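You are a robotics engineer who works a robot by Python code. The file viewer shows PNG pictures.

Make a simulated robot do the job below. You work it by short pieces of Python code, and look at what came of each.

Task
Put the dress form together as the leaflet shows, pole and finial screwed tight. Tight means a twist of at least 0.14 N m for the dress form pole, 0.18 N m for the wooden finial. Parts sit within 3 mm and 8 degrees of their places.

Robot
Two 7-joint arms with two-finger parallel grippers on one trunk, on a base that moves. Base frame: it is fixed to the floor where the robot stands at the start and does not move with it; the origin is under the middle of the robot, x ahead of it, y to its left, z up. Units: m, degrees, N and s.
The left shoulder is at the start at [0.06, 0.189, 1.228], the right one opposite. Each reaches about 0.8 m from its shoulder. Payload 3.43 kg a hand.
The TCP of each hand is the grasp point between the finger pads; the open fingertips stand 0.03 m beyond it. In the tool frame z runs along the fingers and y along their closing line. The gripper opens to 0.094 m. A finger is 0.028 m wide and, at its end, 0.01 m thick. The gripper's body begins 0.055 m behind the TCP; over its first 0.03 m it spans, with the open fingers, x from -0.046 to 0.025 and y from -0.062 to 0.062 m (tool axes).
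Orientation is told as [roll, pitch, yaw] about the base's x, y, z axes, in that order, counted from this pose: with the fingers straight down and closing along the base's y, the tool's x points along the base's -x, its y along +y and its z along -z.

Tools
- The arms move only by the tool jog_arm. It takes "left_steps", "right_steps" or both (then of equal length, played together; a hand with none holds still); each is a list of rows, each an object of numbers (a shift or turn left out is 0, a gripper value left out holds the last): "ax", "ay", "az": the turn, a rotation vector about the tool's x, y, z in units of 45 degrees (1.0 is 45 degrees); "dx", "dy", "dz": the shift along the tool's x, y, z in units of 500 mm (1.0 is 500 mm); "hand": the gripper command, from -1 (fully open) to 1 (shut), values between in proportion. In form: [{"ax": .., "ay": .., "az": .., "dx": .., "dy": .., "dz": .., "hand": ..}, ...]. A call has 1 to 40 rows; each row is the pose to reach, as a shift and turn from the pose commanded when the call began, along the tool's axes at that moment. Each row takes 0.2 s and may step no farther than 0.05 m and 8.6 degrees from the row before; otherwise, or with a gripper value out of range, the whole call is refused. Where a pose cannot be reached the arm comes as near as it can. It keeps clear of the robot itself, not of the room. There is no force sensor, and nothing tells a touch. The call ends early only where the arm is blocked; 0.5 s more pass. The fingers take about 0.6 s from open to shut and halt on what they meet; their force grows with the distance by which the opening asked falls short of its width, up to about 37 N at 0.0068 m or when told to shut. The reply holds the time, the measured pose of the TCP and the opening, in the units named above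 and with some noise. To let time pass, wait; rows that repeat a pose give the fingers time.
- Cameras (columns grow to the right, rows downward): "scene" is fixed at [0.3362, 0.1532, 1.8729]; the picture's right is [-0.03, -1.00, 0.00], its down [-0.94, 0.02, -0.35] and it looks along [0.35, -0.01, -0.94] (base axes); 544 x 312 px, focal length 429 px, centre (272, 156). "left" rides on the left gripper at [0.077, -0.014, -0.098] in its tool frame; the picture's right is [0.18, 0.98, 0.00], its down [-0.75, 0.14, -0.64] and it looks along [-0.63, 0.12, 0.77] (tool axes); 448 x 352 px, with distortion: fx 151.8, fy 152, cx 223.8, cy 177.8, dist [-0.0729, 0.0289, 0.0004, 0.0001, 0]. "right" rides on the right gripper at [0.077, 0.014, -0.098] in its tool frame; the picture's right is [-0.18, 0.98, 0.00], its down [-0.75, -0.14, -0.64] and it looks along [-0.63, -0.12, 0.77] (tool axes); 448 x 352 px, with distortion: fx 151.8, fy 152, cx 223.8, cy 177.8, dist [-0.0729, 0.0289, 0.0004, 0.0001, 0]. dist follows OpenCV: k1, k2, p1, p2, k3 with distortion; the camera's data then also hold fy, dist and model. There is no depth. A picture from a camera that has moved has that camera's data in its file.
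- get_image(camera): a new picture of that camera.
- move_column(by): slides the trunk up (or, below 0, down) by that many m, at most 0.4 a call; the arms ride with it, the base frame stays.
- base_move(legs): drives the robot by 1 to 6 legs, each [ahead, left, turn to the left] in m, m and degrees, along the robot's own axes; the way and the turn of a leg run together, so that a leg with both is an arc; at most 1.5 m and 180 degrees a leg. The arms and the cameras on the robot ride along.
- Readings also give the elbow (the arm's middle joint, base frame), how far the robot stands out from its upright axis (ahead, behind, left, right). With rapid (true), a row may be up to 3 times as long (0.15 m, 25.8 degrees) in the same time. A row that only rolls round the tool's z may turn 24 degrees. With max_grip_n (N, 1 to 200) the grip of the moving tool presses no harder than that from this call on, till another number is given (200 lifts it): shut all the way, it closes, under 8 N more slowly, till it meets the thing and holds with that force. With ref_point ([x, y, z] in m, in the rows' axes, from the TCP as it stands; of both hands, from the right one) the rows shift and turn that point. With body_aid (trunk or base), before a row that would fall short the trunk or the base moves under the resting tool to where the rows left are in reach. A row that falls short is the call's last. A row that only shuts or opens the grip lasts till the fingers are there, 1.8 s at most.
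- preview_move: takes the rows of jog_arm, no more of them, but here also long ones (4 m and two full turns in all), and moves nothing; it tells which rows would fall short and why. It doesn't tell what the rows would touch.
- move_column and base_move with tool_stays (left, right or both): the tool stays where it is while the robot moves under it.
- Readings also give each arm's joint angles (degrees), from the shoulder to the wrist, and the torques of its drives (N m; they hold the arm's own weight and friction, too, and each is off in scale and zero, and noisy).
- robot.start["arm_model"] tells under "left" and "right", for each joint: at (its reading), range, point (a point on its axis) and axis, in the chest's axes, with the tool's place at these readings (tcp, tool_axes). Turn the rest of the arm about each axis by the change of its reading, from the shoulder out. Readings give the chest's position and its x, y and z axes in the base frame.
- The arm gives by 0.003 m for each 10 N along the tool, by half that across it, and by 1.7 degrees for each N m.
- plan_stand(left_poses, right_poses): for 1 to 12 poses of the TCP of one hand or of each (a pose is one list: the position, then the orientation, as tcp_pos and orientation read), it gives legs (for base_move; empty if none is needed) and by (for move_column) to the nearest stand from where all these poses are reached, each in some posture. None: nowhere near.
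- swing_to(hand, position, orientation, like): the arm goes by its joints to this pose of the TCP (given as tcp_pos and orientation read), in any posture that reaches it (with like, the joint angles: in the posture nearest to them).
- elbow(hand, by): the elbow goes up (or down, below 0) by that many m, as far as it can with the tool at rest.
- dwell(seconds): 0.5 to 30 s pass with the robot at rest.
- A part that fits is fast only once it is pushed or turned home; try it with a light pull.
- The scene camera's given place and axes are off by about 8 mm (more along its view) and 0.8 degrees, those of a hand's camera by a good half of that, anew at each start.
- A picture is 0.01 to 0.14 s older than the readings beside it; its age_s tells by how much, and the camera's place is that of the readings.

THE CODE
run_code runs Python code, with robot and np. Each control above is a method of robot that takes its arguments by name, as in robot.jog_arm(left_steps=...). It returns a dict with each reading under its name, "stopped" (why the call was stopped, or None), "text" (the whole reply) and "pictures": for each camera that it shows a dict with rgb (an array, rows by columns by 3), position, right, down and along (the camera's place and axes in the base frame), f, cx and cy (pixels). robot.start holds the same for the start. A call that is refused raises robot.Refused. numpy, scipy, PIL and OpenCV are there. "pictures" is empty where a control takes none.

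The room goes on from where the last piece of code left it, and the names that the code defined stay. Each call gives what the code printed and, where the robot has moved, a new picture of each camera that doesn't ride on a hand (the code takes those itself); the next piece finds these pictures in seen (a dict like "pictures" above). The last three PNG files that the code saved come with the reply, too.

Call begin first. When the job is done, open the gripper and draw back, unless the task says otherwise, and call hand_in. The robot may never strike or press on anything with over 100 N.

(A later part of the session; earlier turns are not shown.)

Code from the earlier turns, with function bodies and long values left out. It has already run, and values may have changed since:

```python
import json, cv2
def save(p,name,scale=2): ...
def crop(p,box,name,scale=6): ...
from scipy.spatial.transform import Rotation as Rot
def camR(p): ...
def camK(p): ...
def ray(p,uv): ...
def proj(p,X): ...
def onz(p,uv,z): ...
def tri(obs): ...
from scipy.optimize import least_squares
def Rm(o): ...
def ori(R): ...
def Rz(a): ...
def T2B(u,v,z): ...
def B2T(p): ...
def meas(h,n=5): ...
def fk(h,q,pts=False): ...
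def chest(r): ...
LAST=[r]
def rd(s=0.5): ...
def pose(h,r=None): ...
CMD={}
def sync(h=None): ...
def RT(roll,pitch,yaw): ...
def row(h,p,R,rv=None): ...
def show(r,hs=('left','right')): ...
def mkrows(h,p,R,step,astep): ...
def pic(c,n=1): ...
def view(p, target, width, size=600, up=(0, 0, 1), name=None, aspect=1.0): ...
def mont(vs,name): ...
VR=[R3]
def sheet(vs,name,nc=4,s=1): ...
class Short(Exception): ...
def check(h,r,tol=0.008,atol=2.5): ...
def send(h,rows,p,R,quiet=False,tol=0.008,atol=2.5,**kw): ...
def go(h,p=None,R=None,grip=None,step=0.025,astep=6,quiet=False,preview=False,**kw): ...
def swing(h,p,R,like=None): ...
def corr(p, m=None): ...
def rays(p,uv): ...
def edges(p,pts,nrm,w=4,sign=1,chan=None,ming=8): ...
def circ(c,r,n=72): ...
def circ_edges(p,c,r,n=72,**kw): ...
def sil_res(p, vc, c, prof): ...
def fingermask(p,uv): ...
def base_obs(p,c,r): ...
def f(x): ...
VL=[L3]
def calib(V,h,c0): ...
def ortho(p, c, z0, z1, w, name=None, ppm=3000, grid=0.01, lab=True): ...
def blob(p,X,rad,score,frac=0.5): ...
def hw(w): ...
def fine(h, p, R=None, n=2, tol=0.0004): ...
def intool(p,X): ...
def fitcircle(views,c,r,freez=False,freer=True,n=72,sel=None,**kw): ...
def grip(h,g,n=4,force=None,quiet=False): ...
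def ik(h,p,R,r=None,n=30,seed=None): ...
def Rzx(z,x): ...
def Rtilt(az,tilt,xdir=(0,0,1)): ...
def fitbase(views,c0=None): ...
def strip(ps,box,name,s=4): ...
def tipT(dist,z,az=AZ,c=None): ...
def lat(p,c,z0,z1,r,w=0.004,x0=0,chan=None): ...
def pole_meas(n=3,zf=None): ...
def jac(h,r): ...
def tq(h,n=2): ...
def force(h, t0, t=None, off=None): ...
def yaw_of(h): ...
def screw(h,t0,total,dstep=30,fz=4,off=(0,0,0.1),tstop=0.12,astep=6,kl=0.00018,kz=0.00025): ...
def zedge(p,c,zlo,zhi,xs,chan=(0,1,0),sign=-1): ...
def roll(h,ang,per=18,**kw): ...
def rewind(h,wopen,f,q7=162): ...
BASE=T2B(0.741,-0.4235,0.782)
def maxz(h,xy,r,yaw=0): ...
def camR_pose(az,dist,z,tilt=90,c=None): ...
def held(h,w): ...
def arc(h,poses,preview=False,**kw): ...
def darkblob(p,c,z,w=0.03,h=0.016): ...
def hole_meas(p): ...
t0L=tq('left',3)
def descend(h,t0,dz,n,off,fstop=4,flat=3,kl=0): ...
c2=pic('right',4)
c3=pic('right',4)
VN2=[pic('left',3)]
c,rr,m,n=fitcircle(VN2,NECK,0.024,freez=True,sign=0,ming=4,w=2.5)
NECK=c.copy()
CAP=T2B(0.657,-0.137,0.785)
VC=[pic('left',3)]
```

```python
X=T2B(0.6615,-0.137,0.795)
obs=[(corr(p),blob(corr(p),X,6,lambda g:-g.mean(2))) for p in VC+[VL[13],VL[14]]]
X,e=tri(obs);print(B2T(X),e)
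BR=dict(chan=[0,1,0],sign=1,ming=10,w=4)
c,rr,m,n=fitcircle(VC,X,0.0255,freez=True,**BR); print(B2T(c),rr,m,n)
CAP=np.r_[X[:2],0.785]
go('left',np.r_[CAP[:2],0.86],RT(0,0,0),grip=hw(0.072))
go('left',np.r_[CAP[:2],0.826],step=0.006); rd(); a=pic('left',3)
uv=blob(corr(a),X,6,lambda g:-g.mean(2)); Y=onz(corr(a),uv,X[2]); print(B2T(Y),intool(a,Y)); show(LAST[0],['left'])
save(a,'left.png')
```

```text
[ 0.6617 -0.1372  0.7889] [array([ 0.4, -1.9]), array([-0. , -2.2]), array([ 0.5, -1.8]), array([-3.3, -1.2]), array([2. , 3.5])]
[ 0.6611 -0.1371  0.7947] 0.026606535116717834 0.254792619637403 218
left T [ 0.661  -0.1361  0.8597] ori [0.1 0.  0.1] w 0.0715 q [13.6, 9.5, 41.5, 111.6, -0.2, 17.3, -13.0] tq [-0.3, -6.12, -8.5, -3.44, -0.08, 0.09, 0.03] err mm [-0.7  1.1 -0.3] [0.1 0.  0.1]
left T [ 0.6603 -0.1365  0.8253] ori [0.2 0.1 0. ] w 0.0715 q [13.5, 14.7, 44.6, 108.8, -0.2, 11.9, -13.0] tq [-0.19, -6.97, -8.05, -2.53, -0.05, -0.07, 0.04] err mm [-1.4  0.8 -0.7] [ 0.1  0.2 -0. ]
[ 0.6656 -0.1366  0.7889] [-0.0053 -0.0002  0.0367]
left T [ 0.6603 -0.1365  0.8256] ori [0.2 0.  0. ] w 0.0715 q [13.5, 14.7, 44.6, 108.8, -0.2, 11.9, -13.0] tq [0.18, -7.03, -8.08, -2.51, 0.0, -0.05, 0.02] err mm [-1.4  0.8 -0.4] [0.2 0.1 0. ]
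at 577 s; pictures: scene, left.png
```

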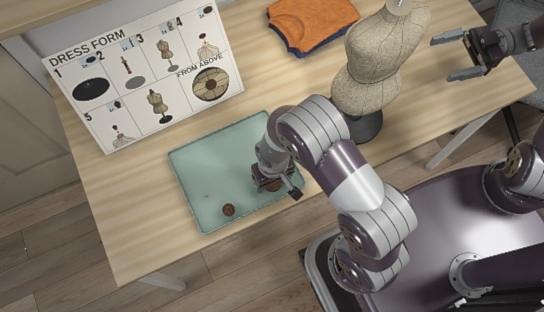

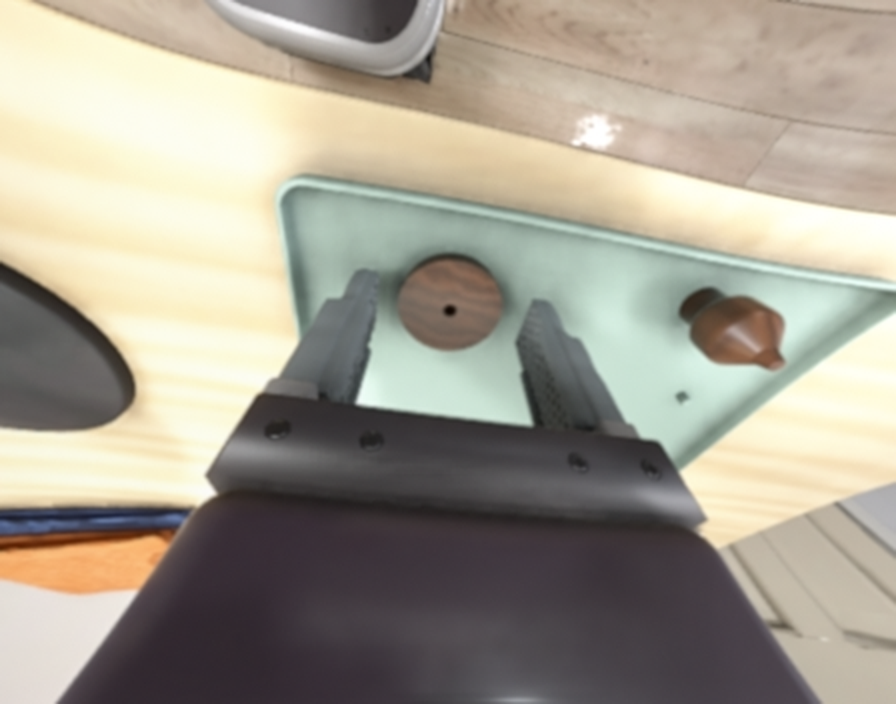

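```python
obs=[(corr(p),blob(corr(p),[CAP[0],CAP[1],0.796],5,lambda g:-g.mean(2))) for p in VC+[a]]
X,e=tri(obs);print(B2T(X),e); CAPTOP=X.copy()
go('left',CMD['left'][0]+T2B(0.0008,-0.0005,0),quiet=True)
t0L=tq('left',2)
hit=descend('left',t0L,0.0015,8,[0,0,0.03],fstop=1.5)
if hit: go('left',np.r_[CMD['left'][0][:2],pose('left')[0][2]+0.001],quiet=True)
rd(); a=pic('left',3); uv=blob(corr(a),X,6,lambda g:-g.mean(2)); Y=onz(corr(a),uv,X[2]); print(B2T(Y),intool(a,Y)); show(LAST[0],['left'])
```

```text
[ 0.6612 -0.1373  0.7969] [array([ 0.3, -0.3]), array([ 0.2, -0.3]), array([0.3, 0.2]), array([0.1, 0.4])]
0.8245 [ 0.6606 -0.137   0.8228] [0.2 0.  0. ] [-0.   0.1  0.2] 0.0715
0.8230 [ 0.6616 -0.1369  0.8236] [0.2 0.  0. ] [-0.1  0.4 -0.1] 0.0715
0.8215 [ 0.6604 -0.1373  0.8213] [0.2 0.  0. ] [0.1 0.1 0.1] 0.0715
0.8200 [ 0.6615 -0.137   0.8191] [0.2 0.  0. ] [ 0.2 -0.4 -0.1] 0.0715
0.8185 [ 0.6601 -0.1367  0.818 ] [0.2 0.  0. ] [ 0.2 -0.2 -0.3] 0.0715
0.8170 [ 0.6608 -0.1365  0.8184] [0.2 0.  0. ] [ 0.3 -0.3 -0.5] 0.0715
0.8155 [ 0.6615 -0.1369  0.8155] [0.2 0.  0. ] [ 0.1 -0.1 -0.3] 0.0715
0.8140 [ 0.6604 -0.1367  0.8136] [0.2 0.  0. ] [ 0.1 -0.  -0.2] 0.0715
[ 0.6618 -0.1364  0.7969] [-0.0015  0.0002  0.0167]
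left T [ 0.6604 -0.1367  0.8136] ori [0.2 0.  0. ] w 0.0715 q [13.5, 16.9, 45.4, 107.3, -0.2, 10.4, -13.0] tq [0.08, -7.25, -8.07, -2.34, -0.02, 0.0, 0.0] err mm [-2.1  1.  -0.4] [0.2 0.1 0. ]
at 587 s; pictures: scene
```

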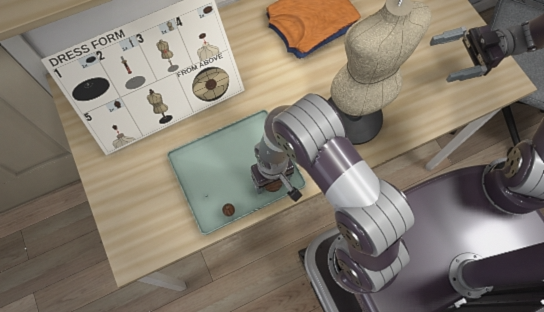

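```python
go('left',CMD['left'][0]+T2B(0.001,0,0),quiet=True)
hit=descend('left',t0L,0.001,5,[0,0,0.03],fstop=1.5)
zc=pose('left')[0][2]; print(hit,zc)
```

```text
0.8130 [ 0.6624 -0.1366  0.8145] [0.1 0.  0. ] [-1.   0.4  4. ] 0.0715
True 0.8145
at 588 s; pictures: scene
```

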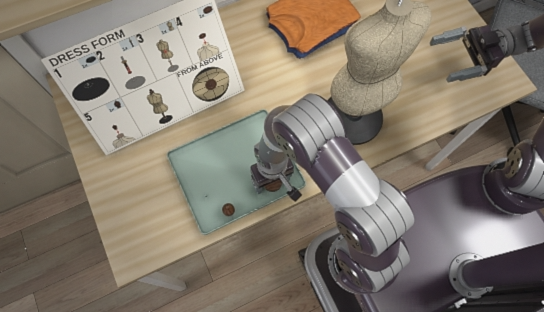

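```python
go('left',np.r_[CMD['left'][0][:2],0.8158]); rd(); print(force('left',t0L),B2T(pose('left')[0]))
grip('left',hw(0.06),3,quiet=True)
grip('left',1,6,force=10)
grip('left',1,4,force=30); zg=pose('left')[0][2]
ps=[pic('left',3)]
go('left',CMD['left'][0]+[0,0,0.008],step=0.003); rd(5); ps.append(pic('left',3))
go('left',CMD['left'][0]+[0,0,0.03],step=0.008); rd(3); ps.append(pic('left',3))
for v in ps:
    t,R=v['tcp']; X=t+R@np.array([0,0,zg-0.7969]); uv=blob(corr(v),X,6,lambda g:-g.mean(2)); Y=onz(corr(v),uv,X[2]); print(uv,intool(v,Y))
strip(ps,(170,110,290,210),'a.png',4)
```

```text
left T [ 0.6622 -0.137   0.8151] ori [0.2 0.  0. ] w 0.0715 q [13.6, 16.8, 45.2, 107.3, -0.2, 10.8, -13.1] tq [0.02, -7.34, -8.13, -2.27, -0.13, -0.04, 0.04] err mm [-1.2  0.7 -0.7] [0.2 0.1 0. ]
[ 0.1  0.1 -0.5] [ 0.6623 -0.1369  0.8152]
left T [ 0.6625 -0.1369  0.8153] ori [0.2 0.  0. ] w 0.0505 q [13.6, 16.8, 45.1, 107.3, -0.1, 10.7, -13.3] tq [0.13, -7.05, -7.94, -2.25, -0.03, 0.01, 0.01] err mm [-1.   0.8 -0.5] [0.2 0.1 0. ]
left T [ 0.6627 -0.1368  0.8155] ori [0.2 0.  0. ] w 0.0502 q [13.5, 16.7, 45.1, 107.3, -0.3, 10.8, -13.0] tq [0.2, -7.12, -8.02, -2.35, -0.01, -0.02, 0.0] err mm [-0.8  1.  -0.3] [0.2 0.1 0. ]
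left T [ 0.6618 -0.1379  0.823 ] ori [0.2 0.  0. ] w 0.0502 q [13.4, 15.4, 44.5, 108.2, -0.3, 11.8, -12.9] tq [0.42, -6.75, -8.54, -2.95, -0.01, 0.05, -0.02] err mm [-1.6 -0.2 -0.8] [0.2 0.1 0. ]
left T [ 0.6623 -0.1357  0.8548] ori [0.2 0.  0. ] w 0.0502 q [13.5, 10.8, 41.8, 110.8, -0.2, 16.5, -13.1] tq [0.07, -6.52, -8.47, -3.16, -0.06, 0.05, 0.02] err mm [-1.2  2.   1. ] [0.2 0.1 0. ]
[225.8766 158.3189] [0.0013 0.0002 0.0186]
[225.8738 158.3128] [-0.0002  0.0018  0.0186]
[225.8486 158.5097] [0.0011 0.0004 0.0186]
at 603 s; pictures: scene, a.png
```

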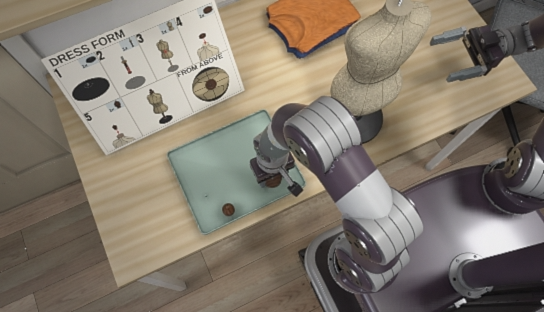

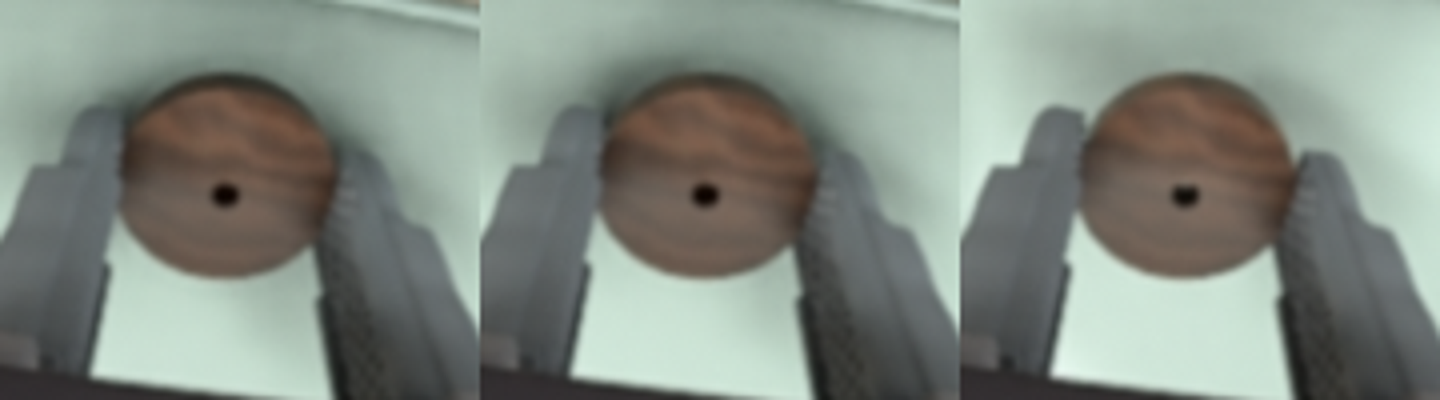

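```python
r=robot.move_column(by=0.33); rd(1); sync(); show(LAST[0]); print(LAST[0]['trunk travel left (down, up)']); held('left',0.048)
def topR_pose(az,dist,z,tilt=90,c=None):
    R=Rtilt(az,tilt,(0,0,1)); return tipT(dist,z,az,c)-0.03*R[:,2],R
for az,dist,z,tilt in [(90,.04,1.19,90),(85,.04,1.19,90),(90,.15,1.25,90),(80,.15,1.25,90),(90,.04,1.19,80),(50,.1,1.25,90)]:
    p,R=topR_pose(az,dist,z,tilt); print(az,[np.round(q) for q in ik('right',p,R,n=8)])
def topview(p,c,z,w=0.24,ppm=2000):
    q=corr(p); n=int(w*ppm); a,b=np.meshgrid((np.arange(n)-n/2)/ppm,(np.arange(n)-n/2)/ppm)
    X=np.r_[c[:2],z]+(-b)[...,None]*T2B(1,0,0)+(-a)[...,None]*T2B(0,1,0)
    uv=proj(q,X.reshape(-1,3)).reshape(n,n,2).astype(np.float32); im=cv2.remap(q['rgb'],uv[...,0],uv[...,1],cv2.INTER_CUBIC)
    for k in np.arange(-np.floor(w/2/.02),np.floor(w/2/.02)+1)*.02:
        for j in np.arange(-np.floor(w/2/.02),np.floor(w/2/.02)+1)*.02: cv2.circle(im,(int(n/2+k*ppm),int(n/2+j*ppm)),1,(255,0,0),-1)
    return im
mont([topview(v,NECK,1.195) for v in VN2],'a.png')
a=pic('right',3); ortho(a,NECK,1.05,1.32,0.2,'b.png',ppm=3000); save(a,'right.png')
```

```text
left T [ 0.6629 -0.1365  1.1825] ori [0.2 0.  0. ] w 0.0502 q [13.5, 10.4, 41.5, 111.1, -0.2, 17.0, -13.1] tq [-0.02, -6.66, -8.29, -3.19, -0.04, 0.0, 0.0] err mm [0. 0. 0.] [0. 0. 0.]
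right T [ 0.7047 -0.6299  1.3318] ori [  2.7 -87.8  77. ] w 0.0941 q [40.8, 35.3, 28.4, 95.2, -119.7, -98.5, 18.3] tq [-0.1, -11.63, -6.85, -2.35, 0.35, -1.31, -0.04] err mm [0. 0. 0.] [0. 0. 0.]
[-0.984, 0.006]
90 [array([  18.,   61.,   30.,   79., -108.,  -93., -171.])]
85 [array([  19.,   53.,   43.,   75., -104.,  -92., -172.])]
90 [array([  32.,   54.,   30.,   74., -120., -102., -161.])]
80 [array([  37.,   49.,   30.,   90., -117.,  -95., -171.])]
90 [array([  17.,   53.,   30.,   85., -109.,  -84., -169.])]
50 [array([ 34.,  51.,  30., 130., -85., -93., 149.])]
at 609 s; pictures: scene, a.png, b.png, right.png
```

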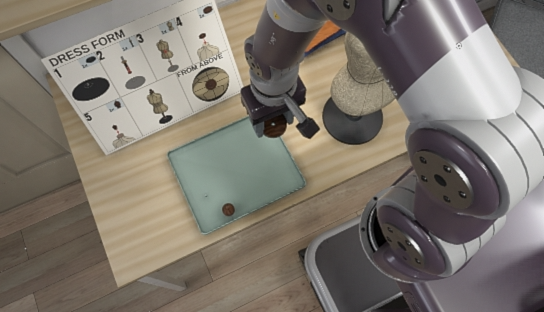

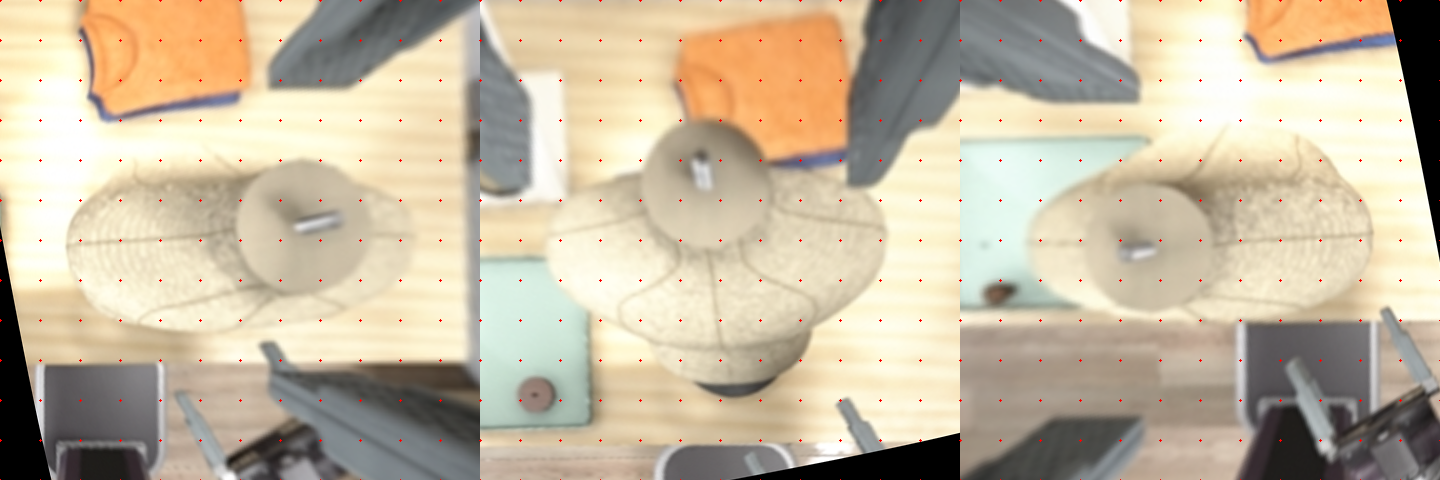

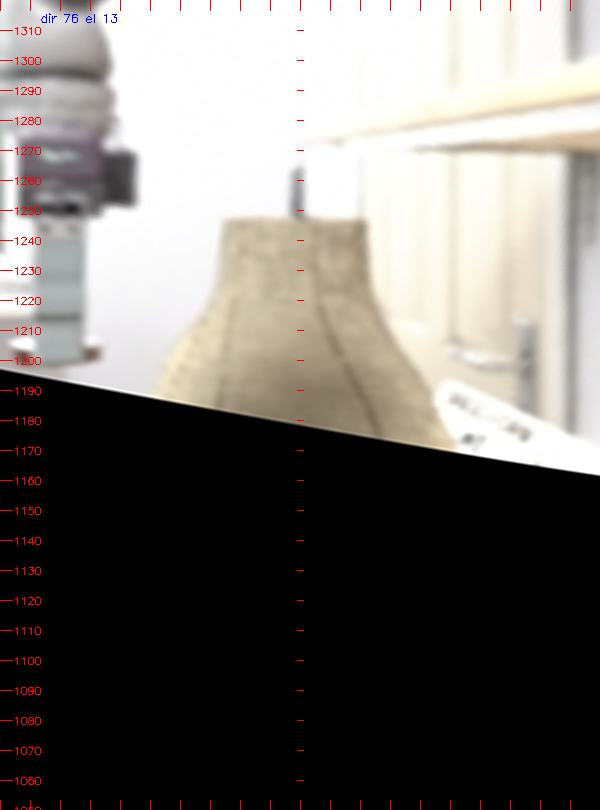

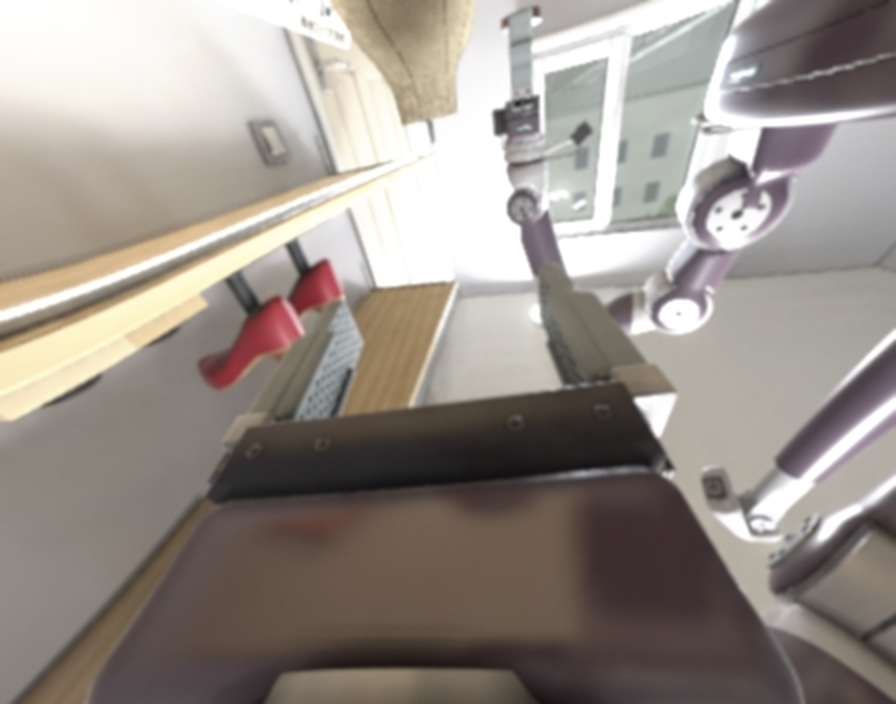

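```python
def toolroll(h,ang,per=15):
    p,R=CMD[h]; n=int(np.ceil(abs(ang)/per))
    rows=[dict(az=float(ang*(i+1)/n/45)) for i in range(n)]
    return send(h,rows,p,R@Rot.from_rotvec([0,0,ang],degrees=True).as_matrix())
go('right',*camR_pose(92,0.16,1.25,88,NECK),step=0.02)
toolroll('right',-170)
go('right',*topR_pose(92,0.16,1.25,88,NECK))
go('right',*topR_pose(92,0.11,1.19,88,NECK),step=0.015); rd()
a=pic('right',3); save(a,'right.png'); ortho(a,NECK,1.12,1.32,0.2,'b.png',ppm=3500)
go('right',*topR_pose(92,0.05,1.187,88,NECK),preview=True);
```

```text
right T [ 0.7477 -0.6129  1.2511] ori [ -3.2 -88.2  95.2] w 0.0941 q [32.2, 57.0, 23.8, 74.2, -122.5, -102.2, 20.7] tq [0.38, -14.16, -6.91, -2.56, 0.47, -1.23, -0.07] err mm [0.  1.1 0.1] [ 0.2 -0.   0. ]
right T [ 0.7481 -0.6126  1.2514] ori [ -78.9   80.2 -166.9] w 0.0941 q [32.0, 49.0, 42.9, 58.2, -121.5, -104.7, -145.2] tq [-0.27, -13.3, -7.66, -3.15, 0.49, -1.27, -0.02] err mm [0.5 1.3 0.4] [ 0.3 -0.3  0.2]
right T [ 0.7485 -0.6129  1.2499] ori [ 11.8  87.9 -76.4] w 0.0941 q [32.3, 48.1, 44.4, 57.2, -121.4, -104.6, -155.0] tq [-0.17, -13.62, -7.23, -2.85, 0.45, -1.15, -0.08] err mm [ 0.9  1.  -1.1] [ 0.1 -0.4 -0.2]
right T [ 0.7474 -0.5622  1.1903] ori [  7.7  88.  -80.6] w 0.0941 q [26.5, 55.2, 47.0, 54.7, -117.3, -98.9, -160.0] tq [-0.29, -13.68, -6.83, -2.4, 0.46, -1.25, 0.0] err mm [ 1.5  1.8 -0.7] [ 0.1 -0.2 -0.3]
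every row is in reach
at 617 s; pictures: scene, right.png, b.png
```

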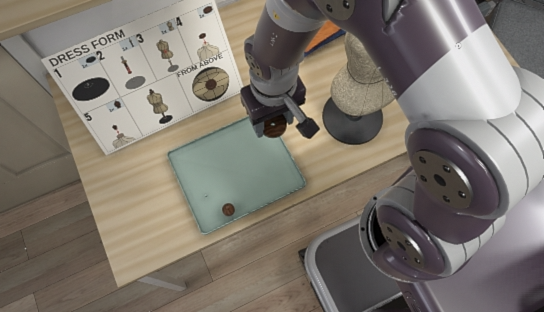

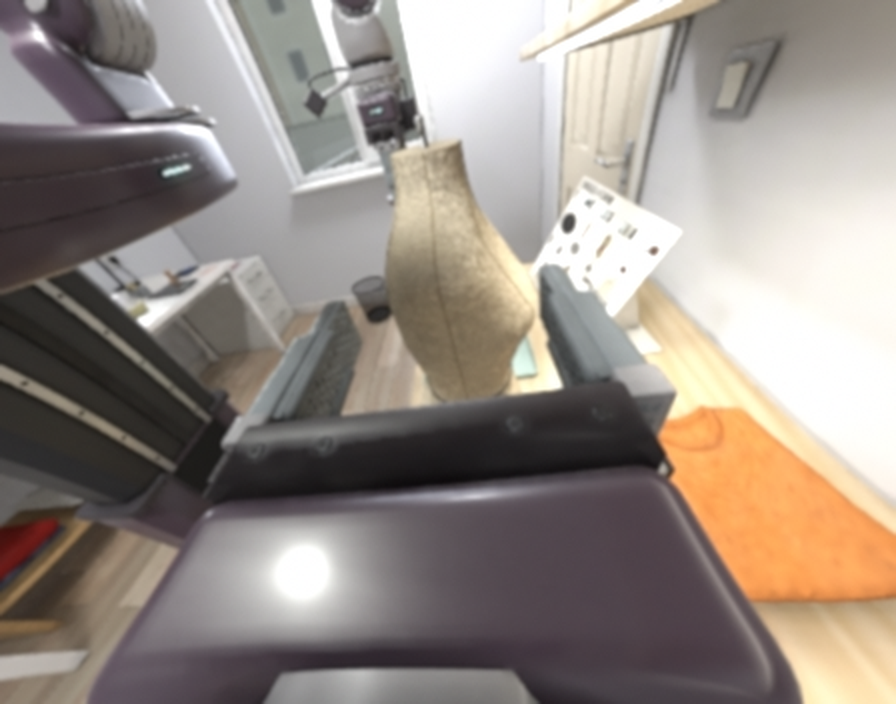

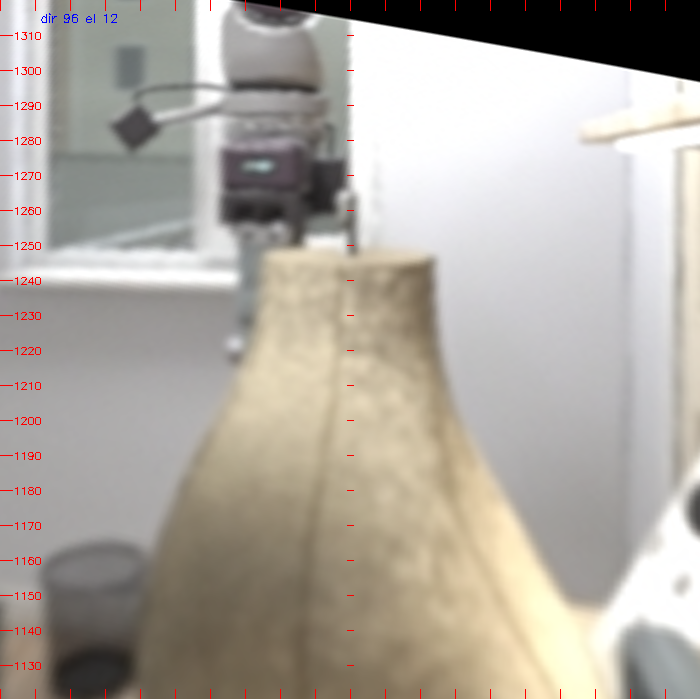

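```python
go('right',*topR_pose(92,0.058,1.193,88,NECK),step=0.008)
go('left',T2B(0.68,-0.20,1.31),RT(0,0,0),step=0.012); held('left',0.048)
go('left',np.r_[NECK[:2],1.31],step=0.010); held('left',0.048); rd(1); show(LAST[0])
a=pic('right',4); b=pic('left',4)
sheet([a,b],'a.png',2,1.8)
mont([ortho(a,NECK,1.21,1.32,0.09,ppm=6000),ortho(b,NECK,1.18,1.34,0.09,ppm=4125)],'b.png')
```

```text
right T [ 0.7445 -0.5112  1.193 ] ori [  8.   87.9 -80.2] w 0.0941 q [19.9, 50.6, 51.0, 59.3, -111.5, -95.0, -162.6] tq [-0.43, -12.45, -6.78, -2.71, 0.43, -1.4, -0.03] err mm [ 0.5  0.8 -1. ] [ 0.1 -0.3 -0.2]
left T [ 0.6802 -0.1993  1.3109] ori [0.2 0.  0. ] w 0.0502 q [0.8, -2.6, 28.2, 113.3, -0.1, 41.1, -0.5] tq [0.48, -5.05, -8.31, -5.77, 0.06, -0.09, -0.04] err mm [0.2 0.7 0.9] [0.2 0.1 0. ]
left T [ 0.7416 -0.423   1.3122] ori [0.2 0.  0. ] w 0.0502 q [-31.4, 20.0, 21.0, 87.0, -0.1, 52.1, 31.7] tq [0.48, -9.25, -10.07, -5.74, 0.04, -0.06, -0.04] err mm [0.6 1.1 2.2] [0.2 0.1 0. ]
left T [ 0.7415 -0.4227  1.3122] ori [0.2 0.  0. ] w 0.0502 q [-31.4, 19.9, 21.0, 87.0, -0.1, 52.1, 31.7] tq [-0.02, -8.99, -10.16, -6.24, 0.02, -0.02, 0.01] err mm [0.5 1.4 2.2] [0.2 0.1 0. ]
right T [ 0.7444 -0.5119  1.1922] ori [  7.9  88.  -80.3] w 0.0941 q [19.9, 50.7, 50.9, 59.3, -111.4, -95.0, -162.6] tq [-0.17, -12.8, -6.55, -2.44, 0.35, -1.33, -0.07] err mm [ 0.4  0.1 -1.8] [ 0.1 -0.2 -0.2]
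at 628 s; pictures: scene, a.png, b.png
```

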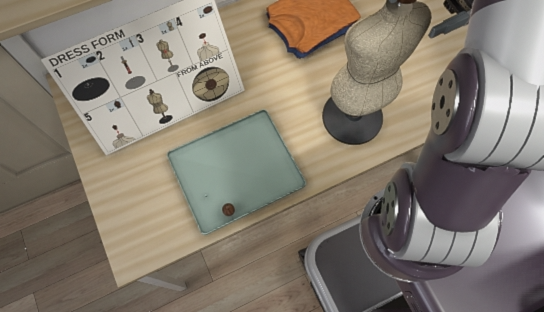

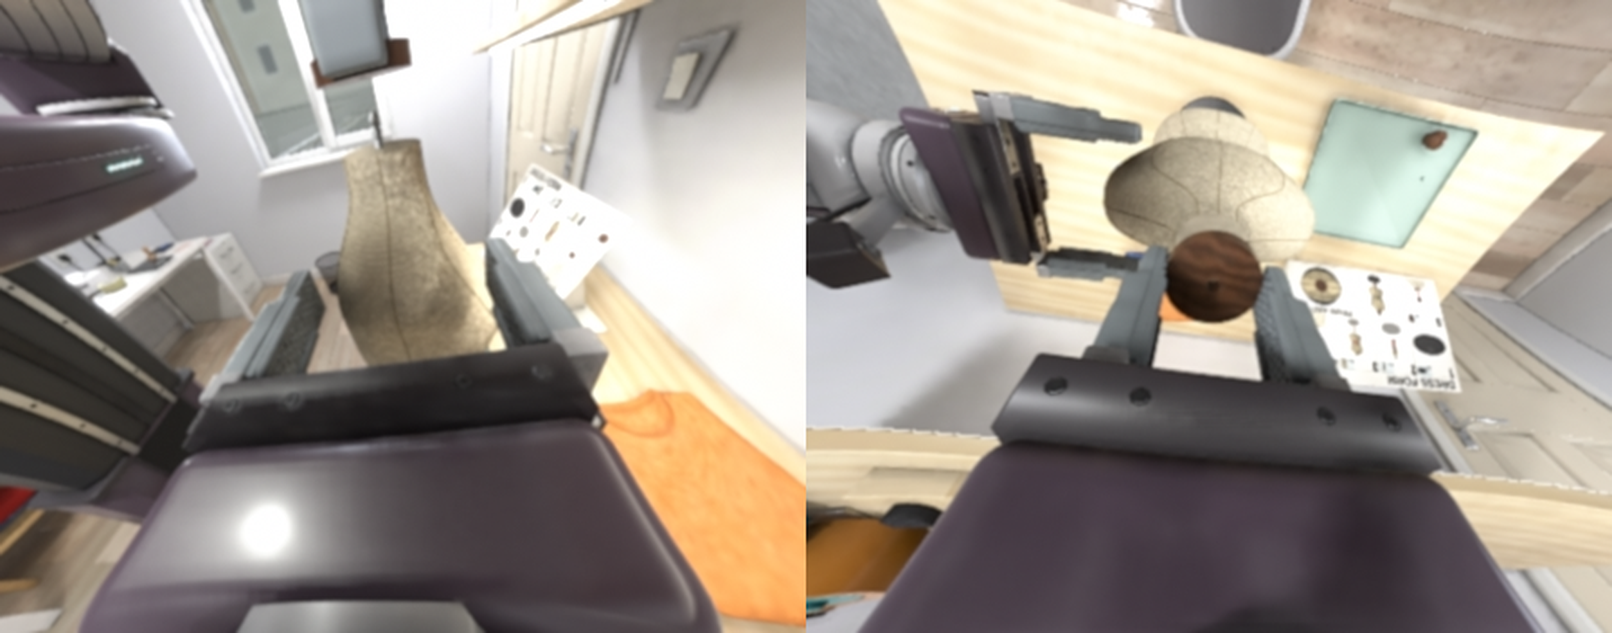

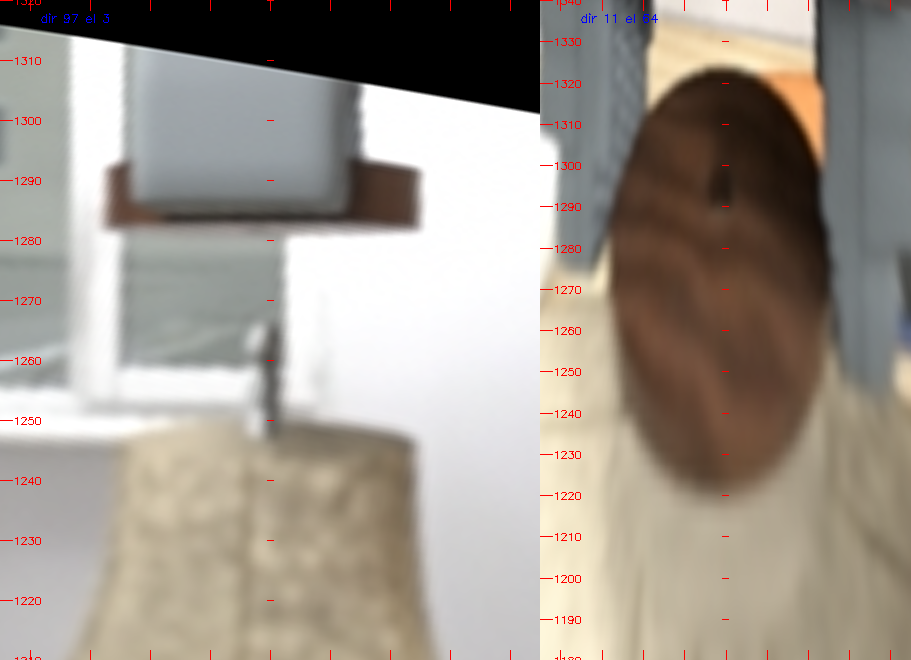

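```python
def neck_arc(p,c=None,z=1.2495,r=0.024,span=55):
    c=np.r_[(NECK if c is None else c)[:2],z]; q=corr(p); o=q['position']; a0=np.arctan2(o[1]-c[1],o[0]-c[0])
    for it in range(3):
        an=a0+np.radians(np.linspace(-span,span,45)); P=c+r*np.c_[np.cos(an),np.sin(an),0*an]; P2=c+(r+.001)*np.c_[np.cos(an),np.sin(an),0*an]
        u=proj(q,P); nr=proj(q,P2)-u; nr/=np.linalg.norm(nr,axis=1)[:,None]
        e,idx=edges(q,u,nr,w=2.25,sign=0,ming=2); vc=rays(q,e)
        s=least_squares(lambda x: sil_res(q,vc,x,[(z,r)]),c[:2],loss='cauchy',f_scale=.2,x_scale=.001); c=np.r_[s.x,z]
    return c,len(e),np.median(abs(s.fun))
print(neck_arc(b),B2T(neck_arc(b)[0]))
for v in VN2: print(B2T(neck_arc(v)[0]),B2T(fitcircle([v],np.r_[NECK[:2],1.2495],0.024,sign=0,ming=4,w=2.5)[0]))
def enh(im): 
    g=im.astype(float); lo,hi=np.percentile(g,[35,90]); return np.clip((g-lo)/(hi-lo)*255,0,255).astype(np.uint8)
mont([enh(topview(b,NECK,1.2495,0.08,8000)),enh(topview(VN2[1],NECK,1.2495,0.08,8000))],'a.png')
q=corr(b); zt=pose('left')[0][2]-0.0186
c,rr,m,n=fitcircle([b],np.r_[NECK[:2],zt-0.004],0.026,sign=1,ming=10,w=3); print(B2T(c),rr,m,n)
print(lat(b,NECK,zt-.016,zt-0.004,0.026))
```

```text
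(array([ 0.8479, -0.0842,  1.2495]), 32, np.float64(0.6336021971314252)) [ 0.7404 -0.4218  1.2495]
[ 0.7409 -0.4243  1.2495] [ 0.7407 -0.4244  1.2495]
[ 0.7415 -0.4259  1.2495] [ 0.7428 -0.4216  1.2495]
[ 0.7421 -0.4234  1.2495] [ 0.742  -0.4237  1.2495]
[ 0.7416 -0.4229  1.2896] 0.027630269900330955 0.5190180174979366 67
(np.float64(-0.0017276836221794302), np.float64(0.026250614346205285), array([ 0.5778, -0.8162,  0.    ]))
at 628 s; pictures: a.png
```

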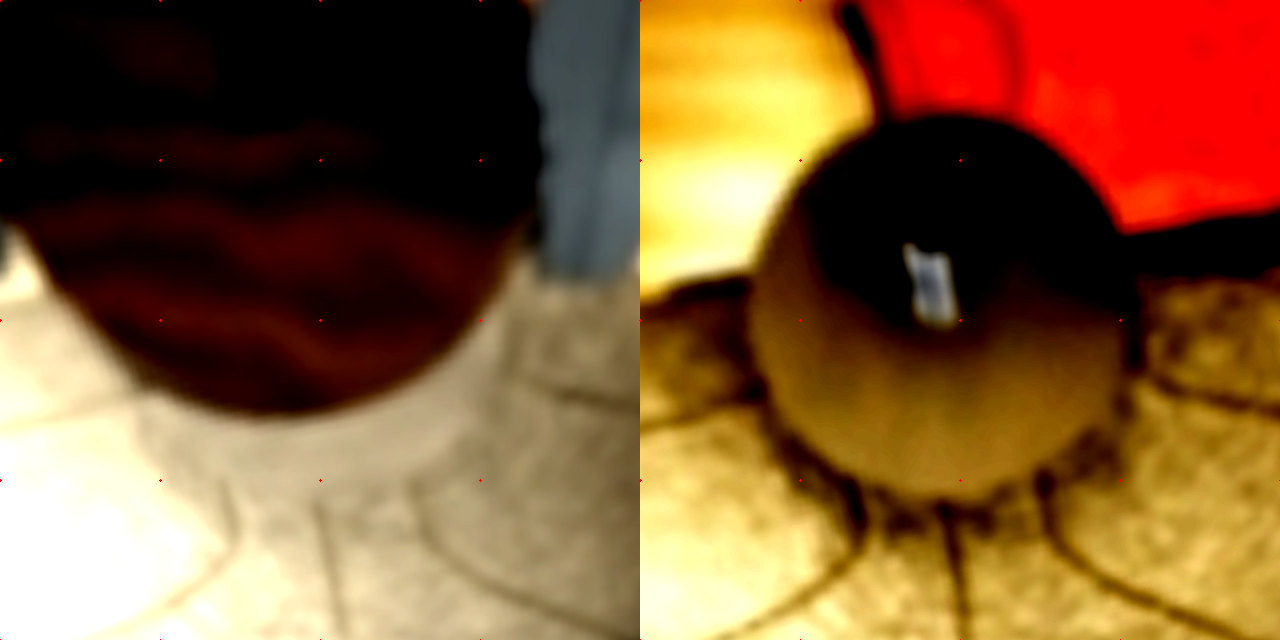

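```python
def topv(p,c,z,w,ppm):
    q=corr(p); n=int(w*ppm); a,b=np.meshgrid((np.arange(n)-n/2)/ppm,(np.arange(n)-n/2)/ppm)
    X=np.r_[c[:2],z]+(-b)[...,None]*T2B(1,0,0)+(-a)[...,None]*T2B(0,1,0)
    uv=proj(q,X.reshape(-1,3)).reshape(n,n,2).astype(np.float32)
    return cv2.remap(q['rgb'].astype(np.float32).mean(2),uv[...,0],uv[...,1],cv2.INTER_CUBIC)
def hp(g): return cv2.GaussianBlur(g,(0,0),2)-cv2.GaussianBlur(g,(0,0),10)
cref=fitcircle([VN2[1]],np.r_[NECK[:2],1.2495],0.024,sign=0,ming=4,w=2.5)[0]
TM=hp(topv(VN2[1],cref,1.235,0.10,5000))
def neck_by_seam(p,box=(345,430,130,370)):
    G=hp(topv(p,NECK,1.235,0.10,5000)); y0,y1,x0,x1=box
    m=cv2.matchTemplate(G[y0-30:y1+30,x0-30:x1+30],TM[y0:y1,x0:x1],cv2.TM_CCOEFF_NORMED)
    k=np.unravel_index(m.argmax(),m.shape); return NECK+T2B(-(k[0]-30)/5000,-(k[1]-30)/5000,0),m.max()
def cap_meas():
    a=pic('right',4); b=pic('left',4); zb=pose('left')[0][2]-0.030
    c1=lat(a,NECK,zb+.002,zb+.007,0.026,w=.003); n1=lat(a,NECK,1.236,1.243,0.0243,w=.003)
    c2=lat(b,NECK,zb-.004,zb+.008,0.026,w=.003); nk,sc=neck_by_seam(b); n2=(nk-NECK)@c2[2]
    hole=onz(corr(b),(225.87,158.35),zb+.0114); h2=(hole-NECK)@c2[2]
    A=np.array([B2T(c1[2])[:2],B2T(c2[2])[:2]]); off=np.linalg.solve(A,[c1[0]-n1[0],h2-n2])
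    print('R cap %.1f (%.1f) neck %.1f (%.1f) | L cap %.1f (%.1f) hole %.1f neck %.1f'%tuple(np.array([c1[0],c1[1],n1[0],n1[1],c2[0],c2[1],h2,n2])*1000),'sc %.2f'%sc,'off',off*1000,B2T(pose('left')[0]))
    return off,a,b
off,a,b=cap_meas()
go('left',CMD['left'][0]+T2B(-off[0],-off[1],-0.012),step=0.003); rd(1)
for it in range(4):
    off,a,b=cap_meas()
    if np.linalg.norm(off)<0.0004: break
    go('left',CMD['left'][0]-T2B(off[0],off[1],0)*0.8,quiet=True); rd(1)
mont([ortho(a,NECK,1.21,1.32,0.09,ppm=6000),ortho(b,NECK,1.18,1.34,0.09,ppm=4125)],'b.png')
```

```text
R cap -1.2 (26.0) neck 0.3 (24.0) | L cap -1.8 (26.2) hole -1.2 neck -0.3 sc 0.92 off [-1.6472  0.6048] [ 0.7415 -0.4227  1.3122]
left T [ 0.7435 -0.4247  1.2993] ori [0.2 0.  0. ] w 0.0502 q [-31.4, 21.0, 21.7, 86.9, -0.1, 50.3, 31.8] tq [0.58, -9.34, -10.12, -5.73, -0.03, -0.12, -0.03] err mm [ 0.9 -0.1  1.3] [0.2 0.1 0. ]
R cap 0.1 (26.2) neck 0.3 (24.1) | L cap -1.6 (26.1) hole -1.0 neck -1.0 sc 0.90 off [-0.2338  0.0138] [ 0.7435 -0.4242  1.2994]
at 631 s; pictures: scene, b.png
```

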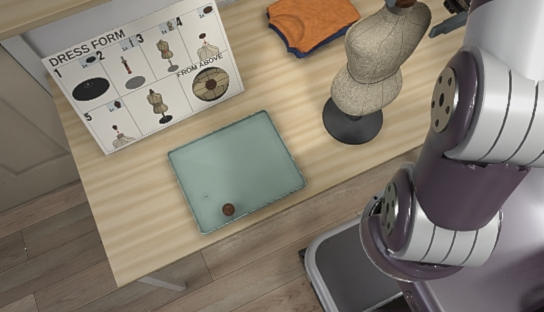

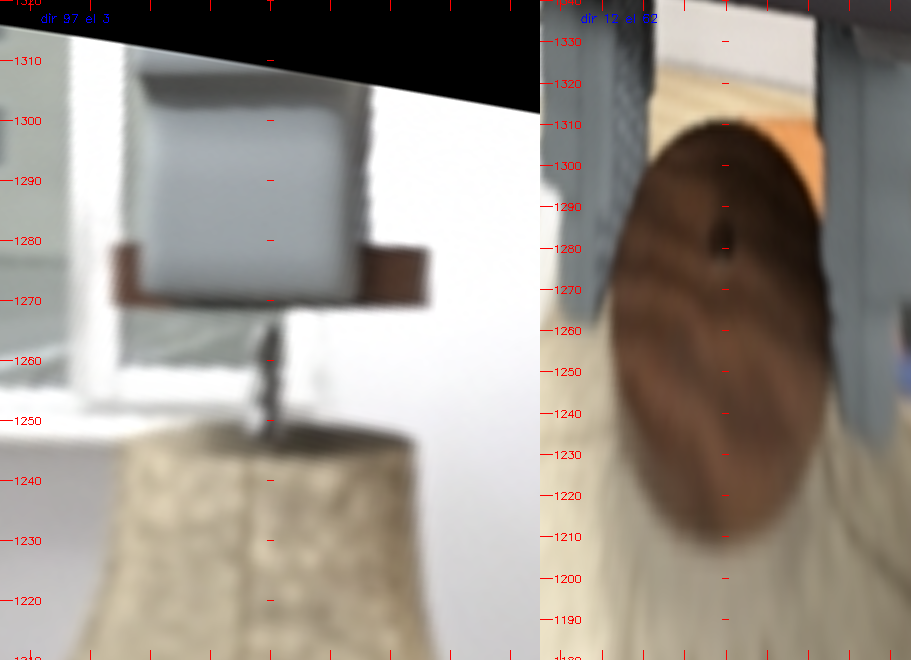

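```python
go('left',CMD['left'][0]+T2B(-0.0003,0,0),quiet=True)
t0L=tq('left',3)
descend('left',t0L,0.001,10,[0,0,0.03],fstop=2.5,flat=2.5,kl=0.0002)
off,a,b=cap_meas()
mont([ortho(a,NECK,1.21,1.32,0.09,ppm=6000),ortho(b,NECK,1.18,1.34,0.09,ppm=4125)],'b.png')
```

```text
1.2970 [ 0.7428 -0.4237  1.2998] [0.2 0.  0. ] [0.1 0.1 0.1] 0.0502
1.2960 [ 0.742  -0.4243  1.2977] [0.2 0.  0. ] [-0.1  0.   0.1] 0.0502
1.2950 [ 0.7427 -0.4251  1.2977] [0.2 0.  0. ] [0.  0.1 0.1] 0.0502
1.2940 [ 0.7425 -0.4228  1.2954] [0.2 0.  0. ] [-0.   0.1  0.2] 0.0502
1.2930 [ 0.742  -0.4247  1.2957] [0.2 0.  0. ] [0.  0.3 0.1] 0.0502
1.2920 [ 0.7415 -0.4246  1.2935] [0.2 0.  0. ] [-0.1 -0.1  0.3] 0.0502
1.2910 [ 0.7417 -0.425   1.2925] [0.2 0.  0. ] [0.1 0.2 0.1] 0.0502
1.2900 [ 0.7417 -0.425   1.2925] [0.2 0.  0. ] [0.2 0.2 0. ] 0.0502
1.2890 [ 0.7419 -0.4248  1.2912] [0.2 0.  0. ] [-0.   0.2  0.1] 0.0502
1.2880 [ 0.7427 -0.4244  1.2903] [0.2 0.  0. ] [0.  0.  0.1] 0.0502
R cap -0.3 (26.2) neck 0.3 (24.1) | L cap -0.5 (26.0) hole -0.1 neck -0.1 sc 0.84 off [-0.5877 -0.1565] [ 0.7427 -0.4244  1.2903]
at 642 s; pictures: scene, b.png
```

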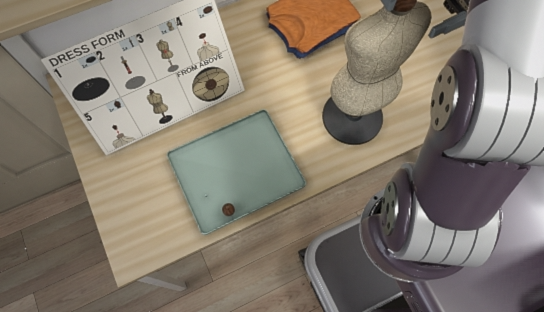

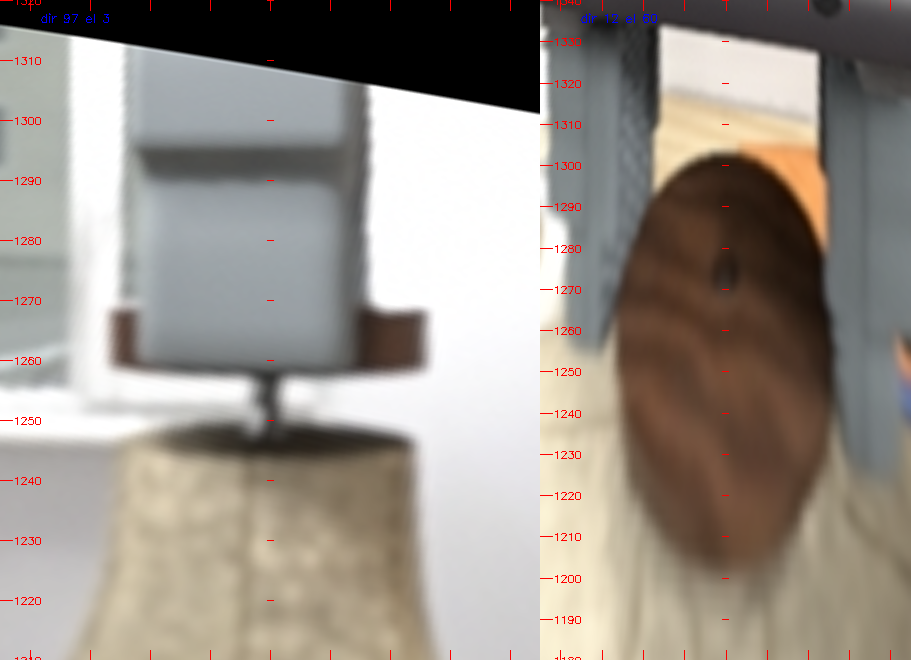

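```python
descend('left',t0L,0.001,17,[0,0,0.03],fstop=6,flat=2.5,kl=0.0002)
a=pic('right',4); b=pic('left',4)
mont([ortho(a,NECK,1.21,1.32,0.09,ppm=6000),ortho(b,NECK,1.18,1.34,0.09,ppm=4125)],'b.png')
```

```text
1.2870 [ 0.7428 -0.4242  1.2893] [0.2 0.  0. ] [-0.  -0.   0.2] 0.0502
1.2860 [ 0.7399 -0.4238  1.2892] [0.2 0.  0. ] [ 0.  -0.1  0.1] 0.0502
1.2850 [ 0.7418 -0.4245  1.2867] [0.2 0.  0. ] [-0.   0.3 -0. ] 0.0502
1.2840 [ 0.7403 -0.4249  1.286 ] [0.2 0.  0. ] [-0.1 -0.  -0. ] 0.0502
1.2830 [ 0.7414 -0.4242  1.2843] [0.2 0.  0. ] [0.1 0.2 0.1] 0.0502
1.2820 [ 0.7411 -0.425   1.2853] [0.2 0.  0. ] [ 0.1 -0.   0.1] 0.0502
1.2810 [ 0.7427 -0.4241  1.2827] [0.2 0.  0. ] [ 0.  -0.1  0.2] 0.0502
1.2800 [ 0.7425 -0.4241  1.2834] [0.2 0.  0. ] [-0.   0.2  0. ] 0.0502
1.2790 [ 0.7421 -0.4243  1.2808] [0.2 0.  0. ] [ 0.1 -0.   0. ] 0.0502
1.2780 [ 0.7416 -0.4247  1.2801] [0.2 0.  0. ] [0. 0. 0.] 0.0502
1.2770 [ 0.7433 -0.4252  1.2801] [0.2 0.  0. ] [ 0.1  0.2 -0.1] 0.0502
1.2760 [ 0.7429 -0.4238  1.279 ] [ 0.3  0.1 -0. ] [-0.6  0.3  2.1] 0.0502
1.2750 [ 0.7426 -0.4238  1.2793] [0.2 0.  0. ] [-0.1  0.1  4.4] 0.0502
1.2740 [ 0.7426 -0.4242  1.2793] [ 0.2  0.  -0.1] [0.  0.6 6.7] 0.0498
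at 657 s; pictures: scene, b.png
```

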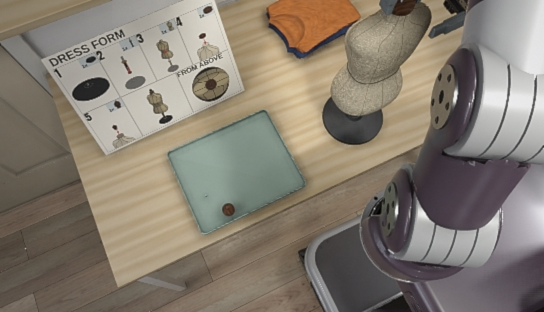

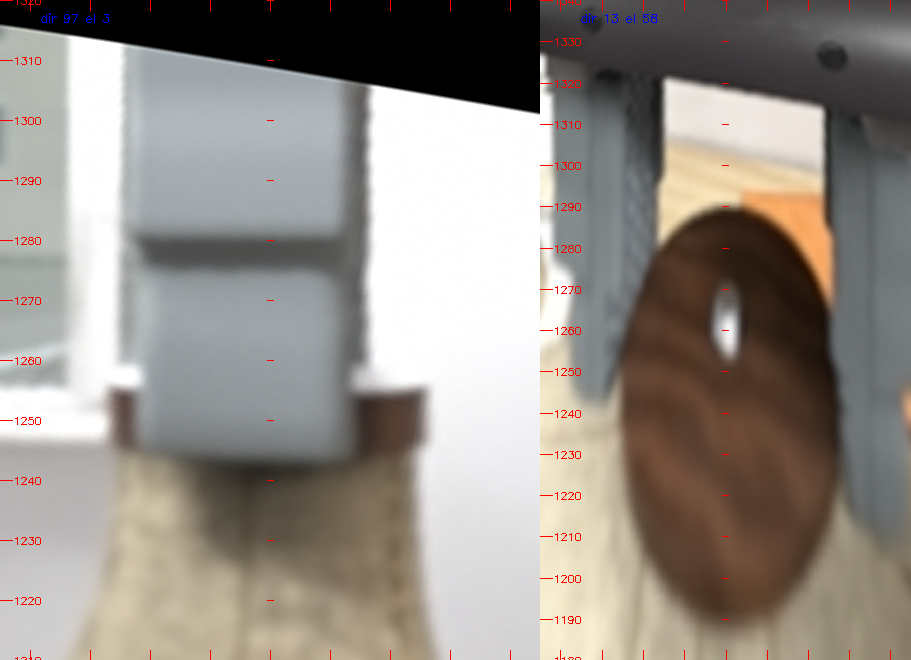

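```python
go('left',CMD['left'][0]+[0,0,0.0025],quiet=True)
grip('left',hw(0.07),4)
go('left',CMD['left'][0]+[0,0,0.035],step=0.008); rd()
a=pic('right',4); VK=[pic('left',3)]
roll('left',90); rd(); VK.append(pic('left',3)); roll('left',-180); rd(); VK.append(pic('left',3)); roll('left',90)
c,rr,m,n=fitcircle(VK,np.r_[NECK[:2],1.258],0.026,freez=True,sign=1,ming=10,w=4); print(B2T(c),rr,m,n)
mont([ortho(a,NECK,1.21,1.32,0.09,ppm=6000),ortho(VK[0],NECK,1.18,1.34,0.09,ppm=4125)],'b.png')
go('right',*topR_pose(92,0.17,1.21,88,NECK),step=0.015)
go('right',*topR_pose(92,0.18,1.33,88,NECK))
go('left',T2B(0.68,-0.18,1.31),RT(0,0,0))
go('left',T2B(0.64,-0.005,1.27))
r=robot.move_column(by=-0.33); rd(1); sync(); show(LAST[0])
VF=[pic('left',3)]
go('left',T2B(0.638,-0.003,0.90),RT(0,0,-90)); rd(); VF.append(pic('left',3))
roll('left',180); rd(); VF.append(pic('left',3))
sheet(VF,'a.png',3,1.3)
```

```text
left T [ 0.7411 -0.4245  1.2795] ori [ 0.1  0.1 -0.1] w 0.0699 q [-31.5, 22.5, 23.2, 87.2, -0.2, 47.2, 31.9] tq [-0.01, -9.05, -10.28, -5.91, -0.03, -0.02, -0.01] err mm [-1.2 -0.3  3. ] [ 0.1  0.1 -0.1]
left T [ 0.7415 -0.4251  1.3151] ori [ 0.1  0.1 -0.1] w 0.0699 q [-31.5, 20.2, 20.7, 86.5, -0.1, 52.6, 31.8] tq [0.0, -8.52, -10.37, -6.4, -0.01, 0.06, 0.0] err mm [-0.8 -0.8  3.6] [ 0.1  0.1 -0.1]
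[ 0.7402 -0.4236  1.2575] 0.026575104000549167 0.49056602234592345 199
right T [ 0.7466 -0.6243  1.2096] ori [  7.4  88.  -80.8] w 0.0941 q [33.3, 56.4, 43.1, 51.1, -122.6, -104.5, -156.0] tq [-0.28, -14.18, -6.98, -2.92, 0.5, -1.22, -0.09] err mm [-1.3 -0.3 -1.4] [ 0.1 -0.2 -0.2]
right T [ 0.7482 -0.636   1.3304] ori [  7.2  88.  -80.9] w 0.0941 q [34.6, 37.2, 43.1, 61.5, -121.4, -109.8, -148.5] tq [-0.11, -12.71, -8.09, -3.71, 0.6, -1.27, -0.08] err mm [-0.1 -2.1 -0.6] [ 0.1 -0.2 -0.1]
left T [ 0.6806 -0.1792  1.3127] ori [0.  0.1 0.1] w 0.0699 q [4.9, -3.1, 28.8, 112.6, 0.3, 41.6, -4.8] tq [-0.35, -5.17, -8.66, -5.59, -0.09, 0.05, 0.02] err mm [0.6 0.8 2.7] [-0.   0.1  0.1]
left T [ 0.6396 -0.005   1.2716] ori [0.  0.1 0.2] w 0.0699 q [37.9, 5.0, 31.5, 107.6, 0.2, 35.9, -37.7] tq [-0.34, -6.76, -8.79, -4.51, -0.11, -0.03, 0.02] err mm [-0.4  0.   1.6] [-0.   0.1  0.2]
left T [ 0.6399 -0.0054  0.9416] ori [0.  0.1 0.2] w 0.0699 q [37.8, 4.9, 32.8, 106.9, 0.3, 35.4, -37.6] tq [0.01, -6.6, -8.85, -4.73, -0.02, 0.01, 0.0] err mm [0. 0. 0.] [0. 0. 0.]
right T [ 0.7479 -0.6342  0.9989] ori [  7.8  87.9 -80.5] w 0.0941 q [34.6, 38.2, 42.5, 61.6, -121.6, -109.6, -149.0] tq [0.1, -13.08, -8.0, -3.52, 0.59, -1.19, -0.05] err mm [0. 0. 0.] [0. 0. 0.]
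left T [ 0.6396 -0.0036  0.8993] ori [  0.1  -0.4 -90.3] w 0.0699 q [38.3, 9.7, 36.4, 105.6, 0.9, 28.4, -129.1] tq [0.12, -7.21, -8.9, -4.04, 0.03, -0.11, 0.01] err mm [ 1.6 -0.6 -0.7] [-0.3 -0.3 -0.3]
at 690 s; pictures: scene, b.png, a.png
```

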